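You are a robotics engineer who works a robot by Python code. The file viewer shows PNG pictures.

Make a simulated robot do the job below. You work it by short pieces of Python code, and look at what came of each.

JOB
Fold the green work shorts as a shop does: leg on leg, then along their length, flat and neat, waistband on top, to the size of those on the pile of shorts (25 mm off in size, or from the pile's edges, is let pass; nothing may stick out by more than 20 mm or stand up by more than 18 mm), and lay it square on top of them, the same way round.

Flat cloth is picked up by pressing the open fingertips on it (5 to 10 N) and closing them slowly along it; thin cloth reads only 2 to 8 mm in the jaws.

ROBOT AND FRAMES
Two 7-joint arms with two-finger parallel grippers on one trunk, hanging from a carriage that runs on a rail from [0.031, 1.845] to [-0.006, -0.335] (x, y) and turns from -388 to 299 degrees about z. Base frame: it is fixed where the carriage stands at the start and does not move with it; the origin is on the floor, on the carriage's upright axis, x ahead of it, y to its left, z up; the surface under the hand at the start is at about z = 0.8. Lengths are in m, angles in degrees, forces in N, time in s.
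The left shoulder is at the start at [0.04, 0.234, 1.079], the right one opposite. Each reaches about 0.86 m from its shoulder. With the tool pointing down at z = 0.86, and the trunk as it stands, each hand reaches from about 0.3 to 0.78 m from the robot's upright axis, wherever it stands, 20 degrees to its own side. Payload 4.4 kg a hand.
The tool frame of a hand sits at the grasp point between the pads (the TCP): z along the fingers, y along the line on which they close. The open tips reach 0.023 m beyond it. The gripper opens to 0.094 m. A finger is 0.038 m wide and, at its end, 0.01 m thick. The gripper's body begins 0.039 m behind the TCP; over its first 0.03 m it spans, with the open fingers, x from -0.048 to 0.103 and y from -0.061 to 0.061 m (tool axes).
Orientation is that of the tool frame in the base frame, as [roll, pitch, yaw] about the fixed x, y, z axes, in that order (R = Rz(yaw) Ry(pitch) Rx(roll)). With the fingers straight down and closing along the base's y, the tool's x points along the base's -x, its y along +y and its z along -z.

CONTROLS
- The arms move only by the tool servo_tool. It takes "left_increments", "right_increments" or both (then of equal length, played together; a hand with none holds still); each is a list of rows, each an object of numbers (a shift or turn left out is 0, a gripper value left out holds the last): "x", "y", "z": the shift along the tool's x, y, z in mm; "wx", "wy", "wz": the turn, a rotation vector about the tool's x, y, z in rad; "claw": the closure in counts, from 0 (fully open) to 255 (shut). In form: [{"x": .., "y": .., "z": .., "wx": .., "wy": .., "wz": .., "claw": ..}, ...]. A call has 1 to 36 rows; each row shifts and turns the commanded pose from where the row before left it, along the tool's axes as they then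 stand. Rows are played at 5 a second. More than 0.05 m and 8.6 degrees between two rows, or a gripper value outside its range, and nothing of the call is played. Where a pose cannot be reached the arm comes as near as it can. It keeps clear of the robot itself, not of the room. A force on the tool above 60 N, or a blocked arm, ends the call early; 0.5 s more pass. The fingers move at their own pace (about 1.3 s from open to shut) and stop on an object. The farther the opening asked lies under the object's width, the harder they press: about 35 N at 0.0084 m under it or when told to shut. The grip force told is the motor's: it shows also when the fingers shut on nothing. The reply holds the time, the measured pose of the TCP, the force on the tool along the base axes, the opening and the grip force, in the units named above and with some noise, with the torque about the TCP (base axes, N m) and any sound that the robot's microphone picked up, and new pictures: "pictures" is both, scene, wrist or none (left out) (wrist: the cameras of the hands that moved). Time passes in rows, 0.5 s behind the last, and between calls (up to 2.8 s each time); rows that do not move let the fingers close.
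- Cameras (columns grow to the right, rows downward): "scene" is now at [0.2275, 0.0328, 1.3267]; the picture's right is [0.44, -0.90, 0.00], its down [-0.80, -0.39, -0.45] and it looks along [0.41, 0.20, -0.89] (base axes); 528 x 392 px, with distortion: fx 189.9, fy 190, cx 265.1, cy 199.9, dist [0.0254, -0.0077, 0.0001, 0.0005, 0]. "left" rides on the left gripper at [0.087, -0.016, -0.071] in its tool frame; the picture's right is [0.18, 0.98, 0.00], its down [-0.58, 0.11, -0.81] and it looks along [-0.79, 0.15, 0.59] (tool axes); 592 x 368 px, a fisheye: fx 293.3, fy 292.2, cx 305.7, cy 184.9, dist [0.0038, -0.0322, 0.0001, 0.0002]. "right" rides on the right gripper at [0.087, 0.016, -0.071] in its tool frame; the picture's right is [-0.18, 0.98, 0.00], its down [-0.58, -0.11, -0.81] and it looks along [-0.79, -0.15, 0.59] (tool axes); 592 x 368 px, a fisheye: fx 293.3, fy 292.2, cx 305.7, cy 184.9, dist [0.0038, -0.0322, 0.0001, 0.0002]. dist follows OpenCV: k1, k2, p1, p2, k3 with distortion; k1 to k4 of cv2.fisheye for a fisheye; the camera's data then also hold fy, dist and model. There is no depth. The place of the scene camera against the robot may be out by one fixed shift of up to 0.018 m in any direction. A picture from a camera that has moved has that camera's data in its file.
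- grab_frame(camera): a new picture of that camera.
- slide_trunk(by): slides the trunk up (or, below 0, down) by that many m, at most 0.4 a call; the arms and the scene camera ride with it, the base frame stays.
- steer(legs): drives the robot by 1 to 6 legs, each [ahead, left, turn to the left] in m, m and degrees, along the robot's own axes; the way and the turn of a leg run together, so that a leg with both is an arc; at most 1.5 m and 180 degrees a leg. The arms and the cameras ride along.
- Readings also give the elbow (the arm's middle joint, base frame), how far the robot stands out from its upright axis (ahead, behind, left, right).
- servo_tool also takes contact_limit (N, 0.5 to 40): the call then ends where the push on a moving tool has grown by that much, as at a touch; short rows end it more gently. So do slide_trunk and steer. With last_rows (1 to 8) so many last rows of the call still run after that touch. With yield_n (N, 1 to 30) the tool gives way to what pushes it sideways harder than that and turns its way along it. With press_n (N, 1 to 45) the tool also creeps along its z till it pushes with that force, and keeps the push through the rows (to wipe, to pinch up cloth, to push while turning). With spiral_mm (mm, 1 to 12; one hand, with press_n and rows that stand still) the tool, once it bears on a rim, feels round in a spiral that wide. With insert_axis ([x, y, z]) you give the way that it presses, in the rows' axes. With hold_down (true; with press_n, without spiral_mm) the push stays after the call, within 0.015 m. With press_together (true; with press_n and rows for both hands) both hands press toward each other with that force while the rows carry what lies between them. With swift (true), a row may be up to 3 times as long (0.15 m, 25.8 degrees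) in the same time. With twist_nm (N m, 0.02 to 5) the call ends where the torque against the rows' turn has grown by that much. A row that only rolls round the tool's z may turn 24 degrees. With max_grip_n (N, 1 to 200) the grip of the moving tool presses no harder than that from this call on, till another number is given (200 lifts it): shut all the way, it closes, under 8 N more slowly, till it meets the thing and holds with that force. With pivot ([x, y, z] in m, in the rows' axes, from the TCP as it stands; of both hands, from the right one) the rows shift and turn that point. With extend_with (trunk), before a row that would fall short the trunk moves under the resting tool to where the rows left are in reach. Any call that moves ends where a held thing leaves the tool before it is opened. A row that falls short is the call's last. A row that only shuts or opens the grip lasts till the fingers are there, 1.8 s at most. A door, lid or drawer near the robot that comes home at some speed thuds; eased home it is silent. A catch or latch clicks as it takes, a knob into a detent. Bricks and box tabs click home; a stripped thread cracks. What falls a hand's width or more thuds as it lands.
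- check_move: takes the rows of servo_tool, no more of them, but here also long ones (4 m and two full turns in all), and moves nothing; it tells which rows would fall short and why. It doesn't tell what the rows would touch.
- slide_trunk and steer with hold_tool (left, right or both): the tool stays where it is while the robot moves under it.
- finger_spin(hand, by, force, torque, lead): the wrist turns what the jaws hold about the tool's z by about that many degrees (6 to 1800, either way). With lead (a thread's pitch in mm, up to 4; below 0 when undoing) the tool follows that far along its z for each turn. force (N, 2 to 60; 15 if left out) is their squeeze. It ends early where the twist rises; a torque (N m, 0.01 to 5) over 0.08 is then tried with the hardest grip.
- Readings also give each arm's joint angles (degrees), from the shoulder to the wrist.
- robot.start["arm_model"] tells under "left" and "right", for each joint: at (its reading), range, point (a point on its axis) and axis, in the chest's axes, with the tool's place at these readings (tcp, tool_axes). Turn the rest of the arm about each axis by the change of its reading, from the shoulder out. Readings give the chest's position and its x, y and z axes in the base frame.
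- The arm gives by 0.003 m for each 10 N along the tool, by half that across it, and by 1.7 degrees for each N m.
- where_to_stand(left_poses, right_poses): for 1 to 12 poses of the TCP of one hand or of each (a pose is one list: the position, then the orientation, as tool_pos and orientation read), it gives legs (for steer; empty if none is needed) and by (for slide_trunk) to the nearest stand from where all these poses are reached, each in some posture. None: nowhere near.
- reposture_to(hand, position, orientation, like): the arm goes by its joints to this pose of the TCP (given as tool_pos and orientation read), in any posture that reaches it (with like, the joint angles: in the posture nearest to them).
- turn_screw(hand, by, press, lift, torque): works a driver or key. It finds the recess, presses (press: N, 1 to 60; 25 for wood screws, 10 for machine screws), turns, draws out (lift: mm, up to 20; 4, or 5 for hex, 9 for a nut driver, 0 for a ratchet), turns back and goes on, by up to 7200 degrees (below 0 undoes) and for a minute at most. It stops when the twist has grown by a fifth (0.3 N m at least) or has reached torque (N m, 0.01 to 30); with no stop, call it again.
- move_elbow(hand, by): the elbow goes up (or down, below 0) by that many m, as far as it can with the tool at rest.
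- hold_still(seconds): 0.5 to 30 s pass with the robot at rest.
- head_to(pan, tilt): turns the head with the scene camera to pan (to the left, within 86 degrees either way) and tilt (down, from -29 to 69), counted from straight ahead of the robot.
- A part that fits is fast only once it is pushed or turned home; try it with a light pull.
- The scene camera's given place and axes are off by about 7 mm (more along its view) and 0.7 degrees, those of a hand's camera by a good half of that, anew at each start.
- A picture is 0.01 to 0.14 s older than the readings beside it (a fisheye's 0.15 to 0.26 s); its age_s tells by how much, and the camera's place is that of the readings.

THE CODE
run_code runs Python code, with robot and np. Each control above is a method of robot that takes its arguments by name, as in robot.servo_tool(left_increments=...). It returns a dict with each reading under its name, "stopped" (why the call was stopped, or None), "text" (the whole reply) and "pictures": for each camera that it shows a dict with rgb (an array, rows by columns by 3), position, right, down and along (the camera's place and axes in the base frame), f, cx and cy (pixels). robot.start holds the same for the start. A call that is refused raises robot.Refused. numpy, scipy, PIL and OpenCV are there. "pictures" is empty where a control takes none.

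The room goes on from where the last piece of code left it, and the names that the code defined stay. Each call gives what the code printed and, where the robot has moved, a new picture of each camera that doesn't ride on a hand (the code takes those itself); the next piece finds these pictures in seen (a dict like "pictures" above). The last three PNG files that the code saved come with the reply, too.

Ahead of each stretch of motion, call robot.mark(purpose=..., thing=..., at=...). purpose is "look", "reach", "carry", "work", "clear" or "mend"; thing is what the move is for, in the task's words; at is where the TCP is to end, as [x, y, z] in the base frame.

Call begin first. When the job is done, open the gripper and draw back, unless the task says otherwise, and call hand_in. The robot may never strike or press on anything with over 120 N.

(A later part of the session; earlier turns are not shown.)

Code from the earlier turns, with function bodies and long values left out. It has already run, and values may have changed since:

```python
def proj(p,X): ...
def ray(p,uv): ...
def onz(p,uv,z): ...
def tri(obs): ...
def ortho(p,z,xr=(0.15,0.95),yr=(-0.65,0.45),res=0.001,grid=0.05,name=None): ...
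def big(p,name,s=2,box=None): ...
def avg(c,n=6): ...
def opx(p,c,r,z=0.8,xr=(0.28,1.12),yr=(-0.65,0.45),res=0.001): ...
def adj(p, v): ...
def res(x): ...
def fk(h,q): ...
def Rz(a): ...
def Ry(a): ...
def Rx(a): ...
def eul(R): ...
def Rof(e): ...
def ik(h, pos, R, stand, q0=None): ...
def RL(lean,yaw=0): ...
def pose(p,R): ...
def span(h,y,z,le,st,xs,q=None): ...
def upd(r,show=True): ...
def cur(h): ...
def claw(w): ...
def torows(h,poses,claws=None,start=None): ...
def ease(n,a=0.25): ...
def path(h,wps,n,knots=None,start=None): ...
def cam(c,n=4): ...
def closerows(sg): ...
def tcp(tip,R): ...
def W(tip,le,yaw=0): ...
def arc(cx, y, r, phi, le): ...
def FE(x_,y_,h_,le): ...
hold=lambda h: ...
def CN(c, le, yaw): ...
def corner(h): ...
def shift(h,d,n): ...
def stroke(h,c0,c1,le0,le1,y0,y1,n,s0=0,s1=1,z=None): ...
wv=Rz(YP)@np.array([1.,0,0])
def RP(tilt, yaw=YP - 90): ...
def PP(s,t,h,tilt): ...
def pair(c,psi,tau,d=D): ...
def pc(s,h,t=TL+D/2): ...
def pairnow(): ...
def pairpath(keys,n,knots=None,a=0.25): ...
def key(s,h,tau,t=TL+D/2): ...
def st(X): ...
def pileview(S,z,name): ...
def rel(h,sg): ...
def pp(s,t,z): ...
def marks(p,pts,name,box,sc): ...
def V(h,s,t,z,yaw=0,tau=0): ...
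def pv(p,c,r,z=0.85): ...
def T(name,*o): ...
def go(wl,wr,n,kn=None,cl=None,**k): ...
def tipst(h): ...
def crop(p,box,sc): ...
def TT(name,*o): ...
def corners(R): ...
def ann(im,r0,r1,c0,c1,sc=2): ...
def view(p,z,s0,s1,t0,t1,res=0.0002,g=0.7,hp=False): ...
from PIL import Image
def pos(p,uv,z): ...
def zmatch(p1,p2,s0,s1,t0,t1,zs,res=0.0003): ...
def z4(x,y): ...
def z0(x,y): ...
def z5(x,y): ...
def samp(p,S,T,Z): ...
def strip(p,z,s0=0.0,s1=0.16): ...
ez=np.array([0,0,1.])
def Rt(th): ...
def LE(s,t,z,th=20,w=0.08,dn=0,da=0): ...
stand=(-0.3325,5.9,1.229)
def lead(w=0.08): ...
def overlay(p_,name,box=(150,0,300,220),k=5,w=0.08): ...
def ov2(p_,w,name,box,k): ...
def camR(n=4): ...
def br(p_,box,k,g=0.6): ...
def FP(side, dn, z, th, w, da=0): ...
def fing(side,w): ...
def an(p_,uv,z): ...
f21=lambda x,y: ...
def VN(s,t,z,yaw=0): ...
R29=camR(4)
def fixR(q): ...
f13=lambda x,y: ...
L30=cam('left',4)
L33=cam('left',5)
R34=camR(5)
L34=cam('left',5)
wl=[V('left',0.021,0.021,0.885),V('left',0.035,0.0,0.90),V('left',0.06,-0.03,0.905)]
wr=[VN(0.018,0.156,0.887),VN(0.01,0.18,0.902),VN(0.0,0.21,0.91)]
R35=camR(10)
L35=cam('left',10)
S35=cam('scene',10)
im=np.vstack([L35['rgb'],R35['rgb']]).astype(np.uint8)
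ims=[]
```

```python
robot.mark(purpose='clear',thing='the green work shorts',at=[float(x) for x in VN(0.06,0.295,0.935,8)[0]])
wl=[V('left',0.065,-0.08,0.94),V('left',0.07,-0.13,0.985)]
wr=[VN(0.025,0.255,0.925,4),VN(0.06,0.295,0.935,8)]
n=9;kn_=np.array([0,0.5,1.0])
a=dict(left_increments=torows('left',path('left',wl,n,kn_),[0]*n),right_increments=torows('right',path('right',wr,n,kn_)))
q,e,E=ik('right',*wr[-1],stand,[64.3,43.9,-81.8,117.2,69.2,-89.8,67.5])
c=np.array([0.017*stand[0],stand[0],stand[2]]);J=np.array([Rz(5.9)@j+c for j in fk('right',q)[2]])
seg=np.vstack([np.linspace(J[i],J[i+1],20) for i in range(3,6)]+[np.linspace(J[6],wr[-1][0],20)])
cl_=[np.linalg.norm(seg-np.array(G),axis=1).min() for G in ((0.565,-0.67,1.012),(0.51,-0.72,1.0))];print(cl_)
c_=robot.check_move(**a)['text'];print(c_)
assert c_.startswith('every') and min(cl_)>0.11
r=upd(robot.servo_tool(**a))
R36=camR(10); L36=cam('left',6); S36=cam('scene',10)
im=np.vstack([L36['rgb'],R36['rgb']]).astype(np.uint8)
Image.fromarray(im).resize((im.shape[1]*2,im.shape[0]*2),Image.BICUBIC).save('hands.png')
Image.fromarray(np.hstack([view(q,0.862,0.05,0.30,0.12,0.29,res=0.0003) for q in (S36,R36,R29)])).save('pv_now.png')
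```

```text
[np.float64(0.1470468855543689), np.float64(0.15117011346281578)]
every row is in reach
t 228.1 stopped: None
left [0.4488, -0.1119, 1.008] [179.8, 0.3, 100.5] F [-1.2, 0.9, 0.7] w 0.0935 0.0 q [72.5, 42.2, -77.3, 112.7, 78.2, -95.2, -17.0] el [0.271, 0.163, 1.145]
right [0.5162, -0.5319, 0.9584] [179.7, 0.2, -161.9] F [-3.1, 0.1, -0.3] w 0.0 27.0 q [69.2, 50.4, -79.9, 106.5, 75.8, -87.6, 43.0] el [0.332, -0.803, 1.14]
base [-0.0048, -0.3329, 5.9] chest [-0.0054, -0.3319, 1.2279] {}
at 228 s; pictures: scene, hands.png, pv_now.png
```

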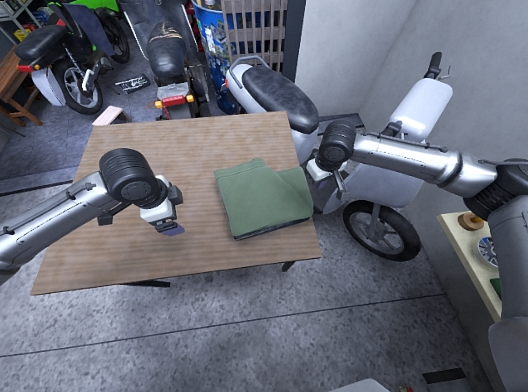

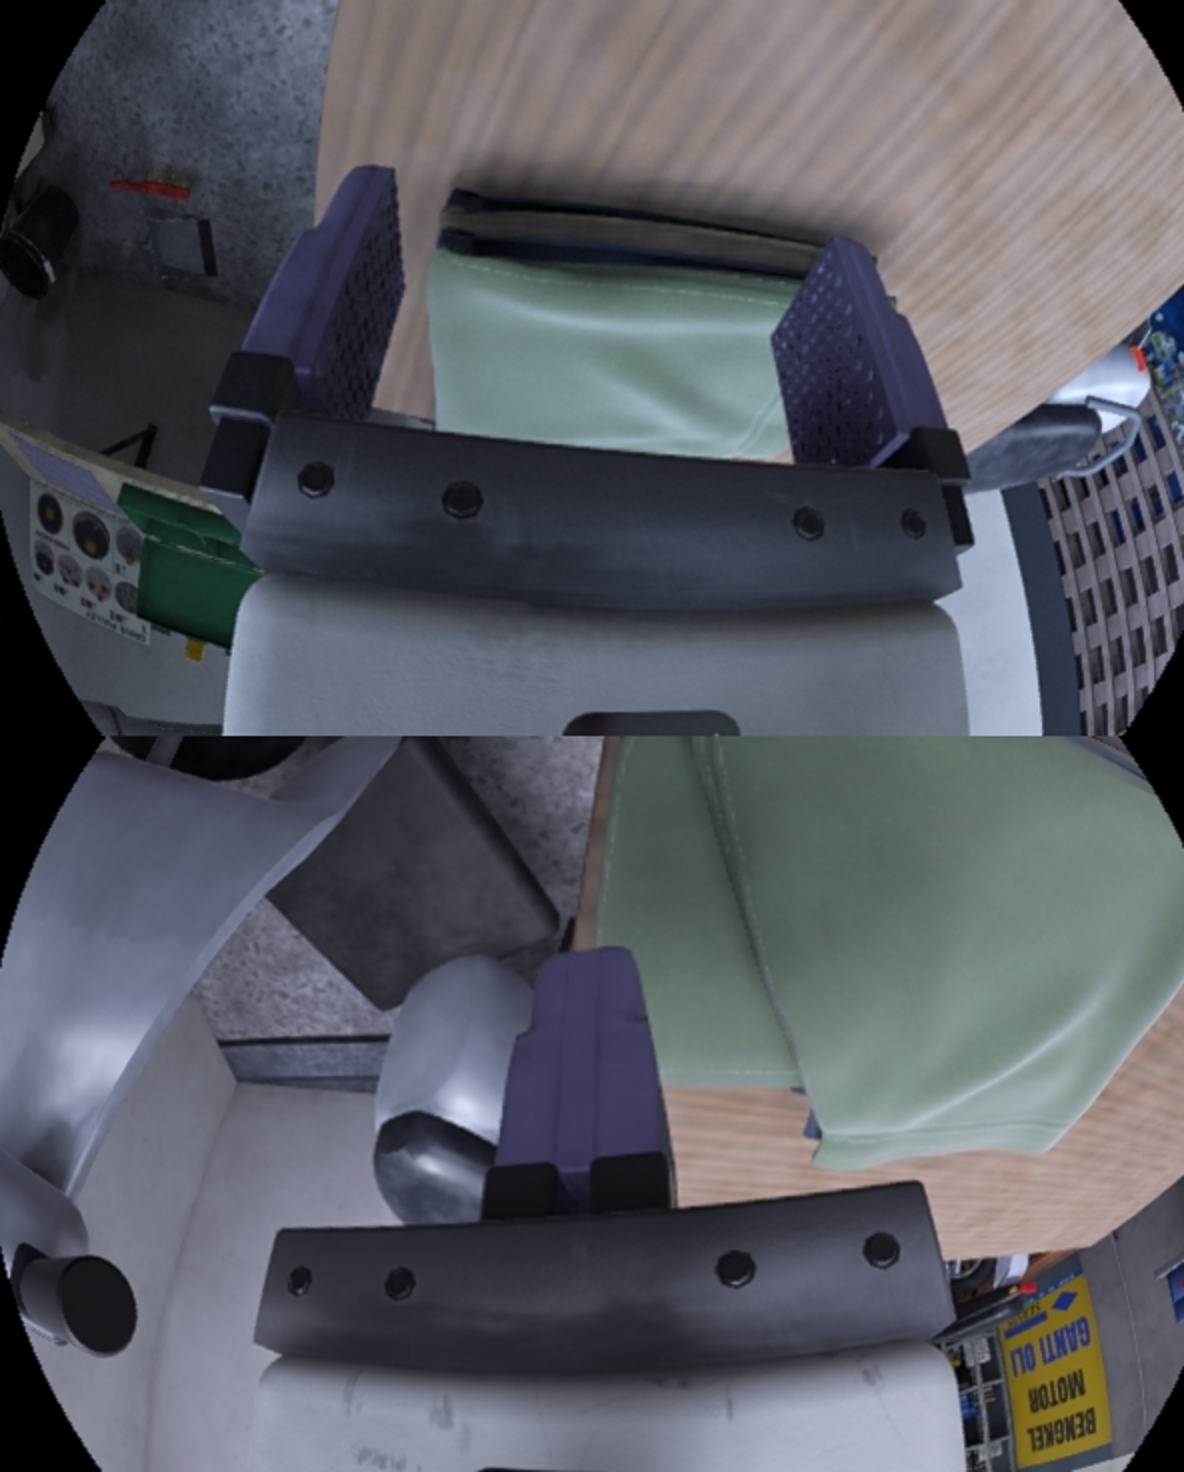

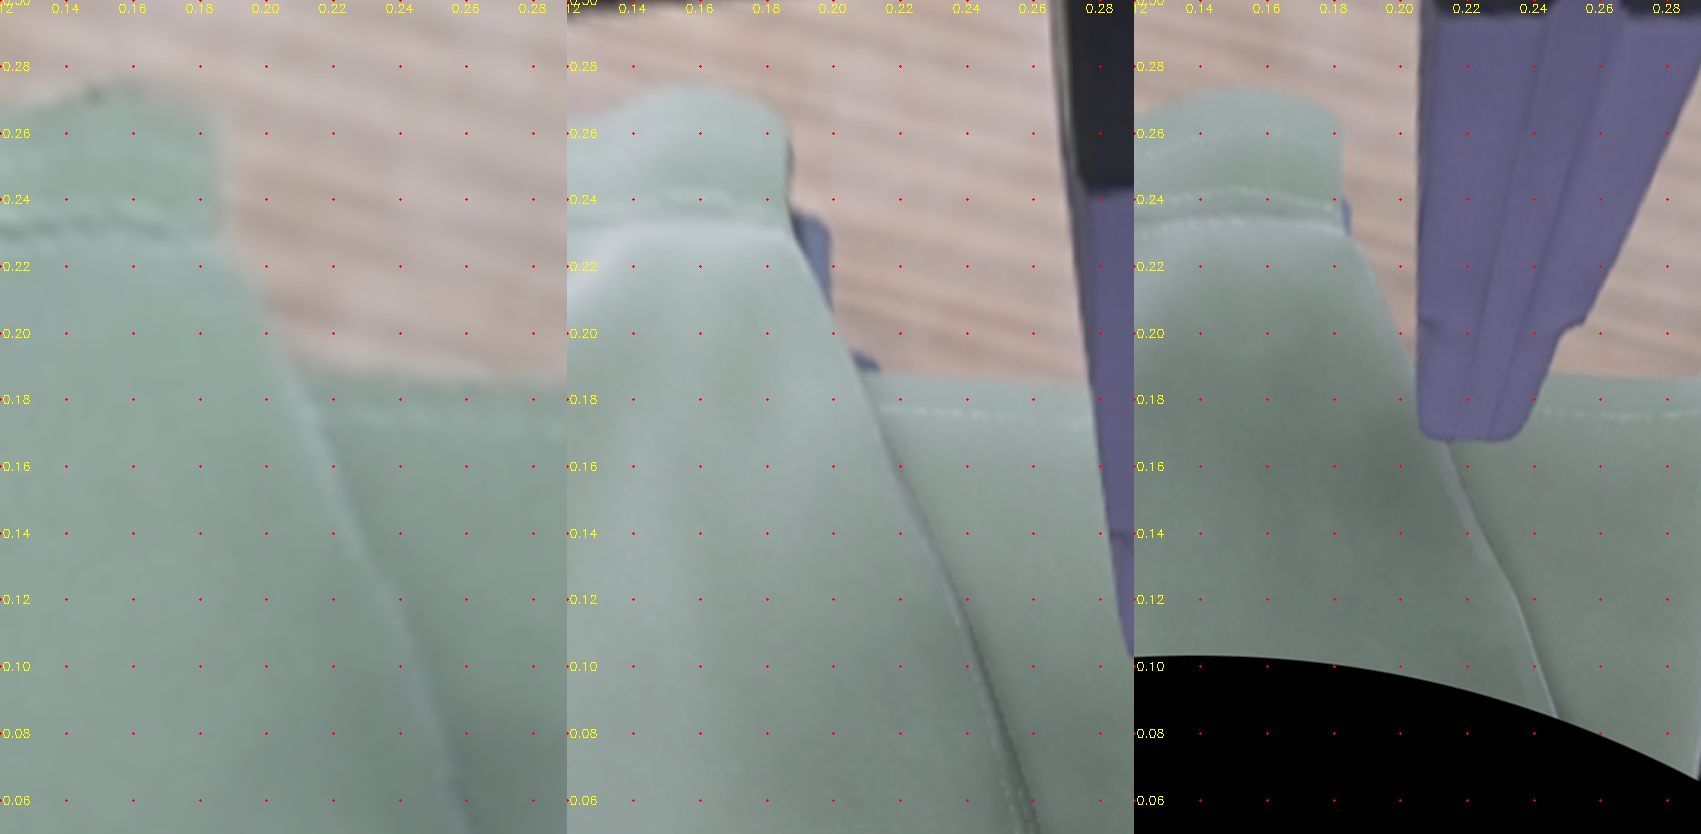

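```python
tg=VN(-0.02,0.28,1.01,8)
robot.mark(purpose='clear',thing='the green work shorts',at=[float(x) for x in tg[0]])
r=go(None,[tg],8,cl=0.094)
robot.hold_still(seconds=1.5)
S37=cam('scene',12); R37=camR(6); L37=cam('left',6)
pileview(S37,0.858,'pv_now.png')
im=np.vstack([L37['rgb'],R37['rgb']]).astype(np.uint8)
Image.fromarray(im).resize((im.shape[1]*2,im.shape[0]*2),Image.BICUBIC).save('hands.png')
big(S37,'scene_now.png',2)
```

```text
t 230.1 stopped: None
left [0.4489, -0.1117, 1.0076] [179.8, 0.3, 100.5] F [-0.7, 1.2, 0.5] w 0.0935 0.1 q [72.4, 42.2, -77.3, 112.6, 78.2, -95.2, -17.0] el [0.271, 0.163, 1.145]
right [0.4353, -0.5307, 1.0322] [-179.9, 0.1, -161.5] F [-1.5, -0.9, 0.6] w 0.0937 0.1 q [73.1, 56.6, -75.7, 125.4, 82.3, -95.4, 54.7] el [0.312, -0.832, 1.168]
base [-0.0048, -0.3329, 5.9] chest [-0.0053, -0.3319, 1.2279] {}
at 232 s; pictures: scene, pv_now.png, hands.png, scene_now.png
```

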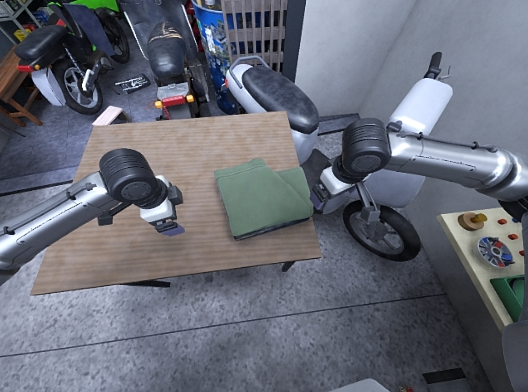

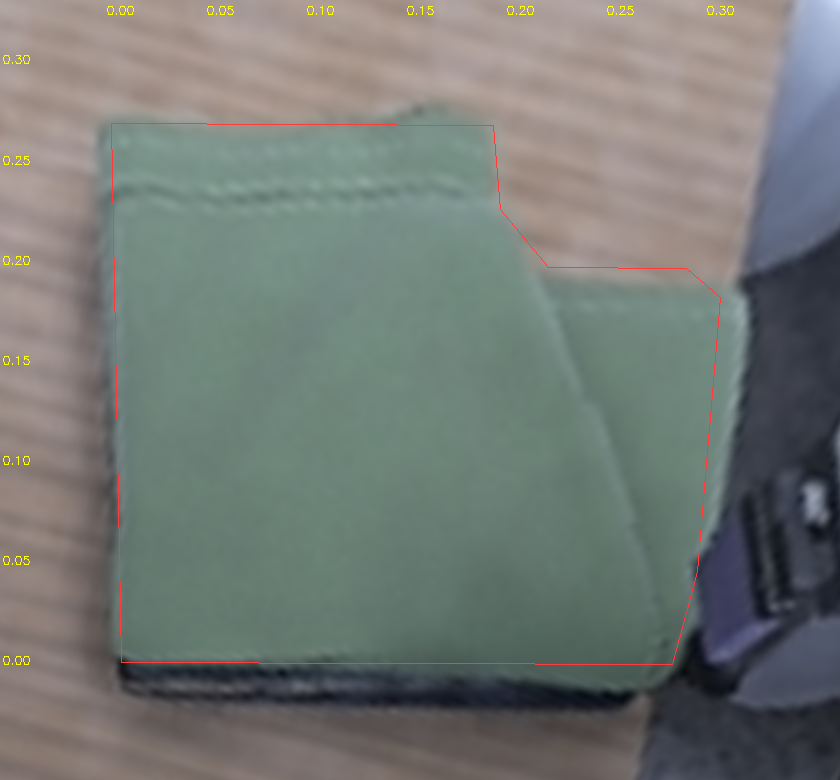

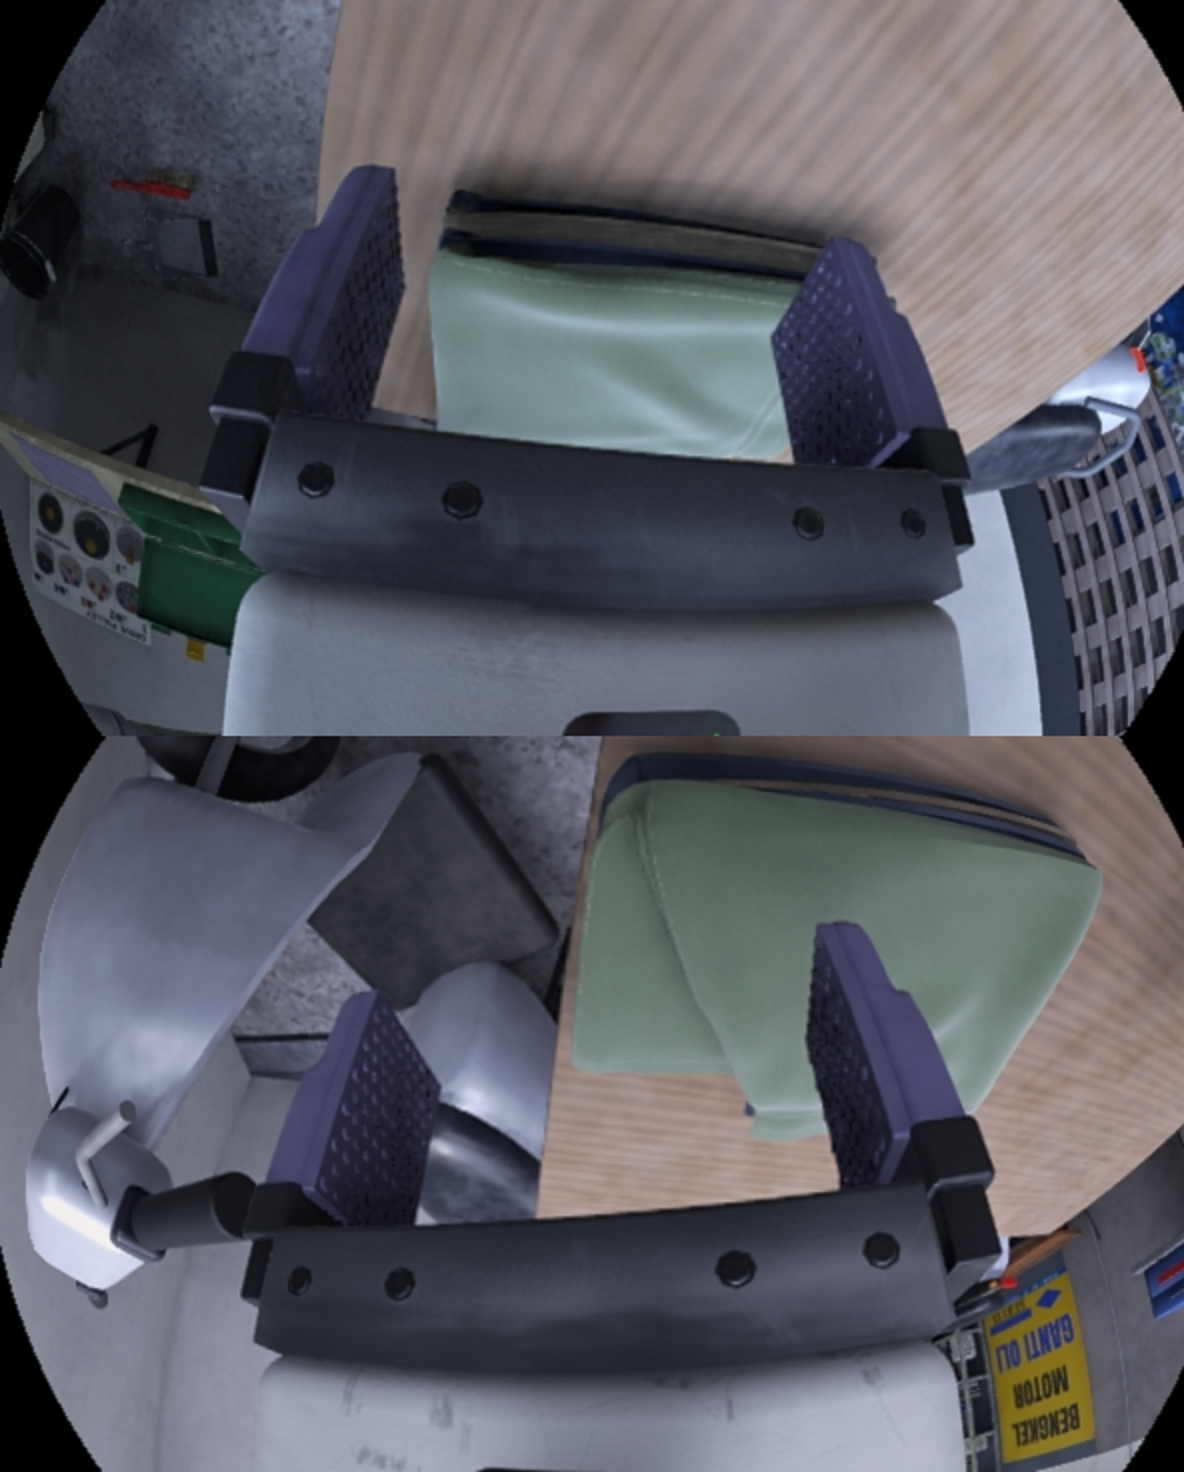

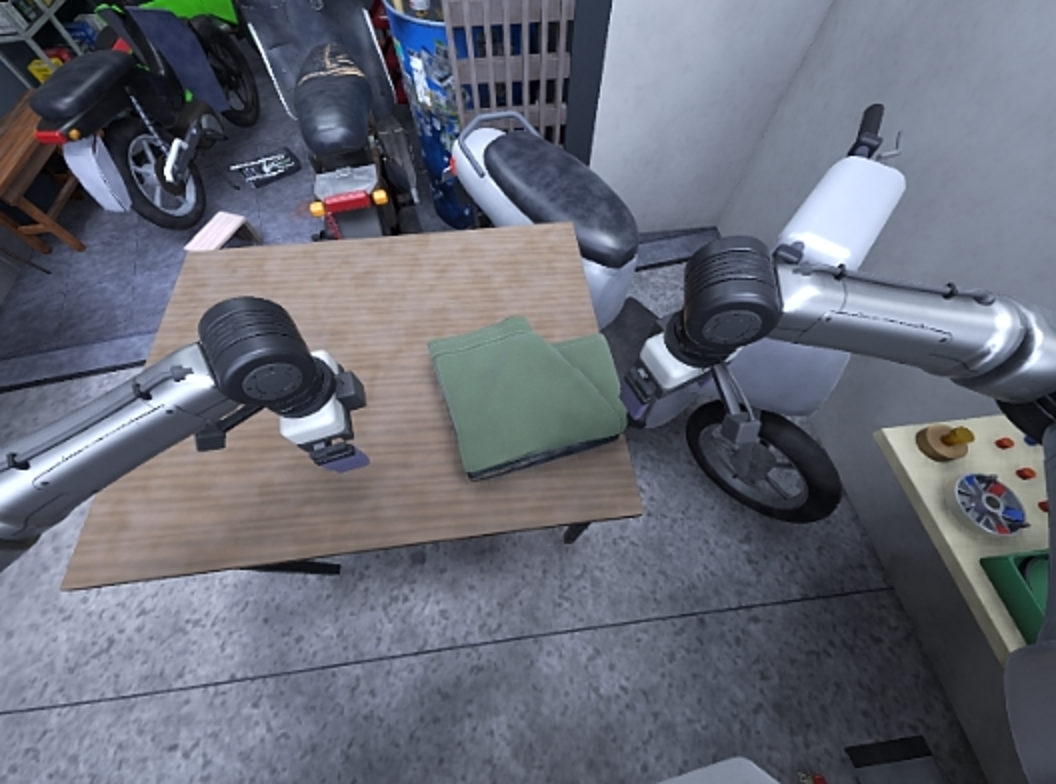

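Request:
hand_in()

```text
Handed in.
```

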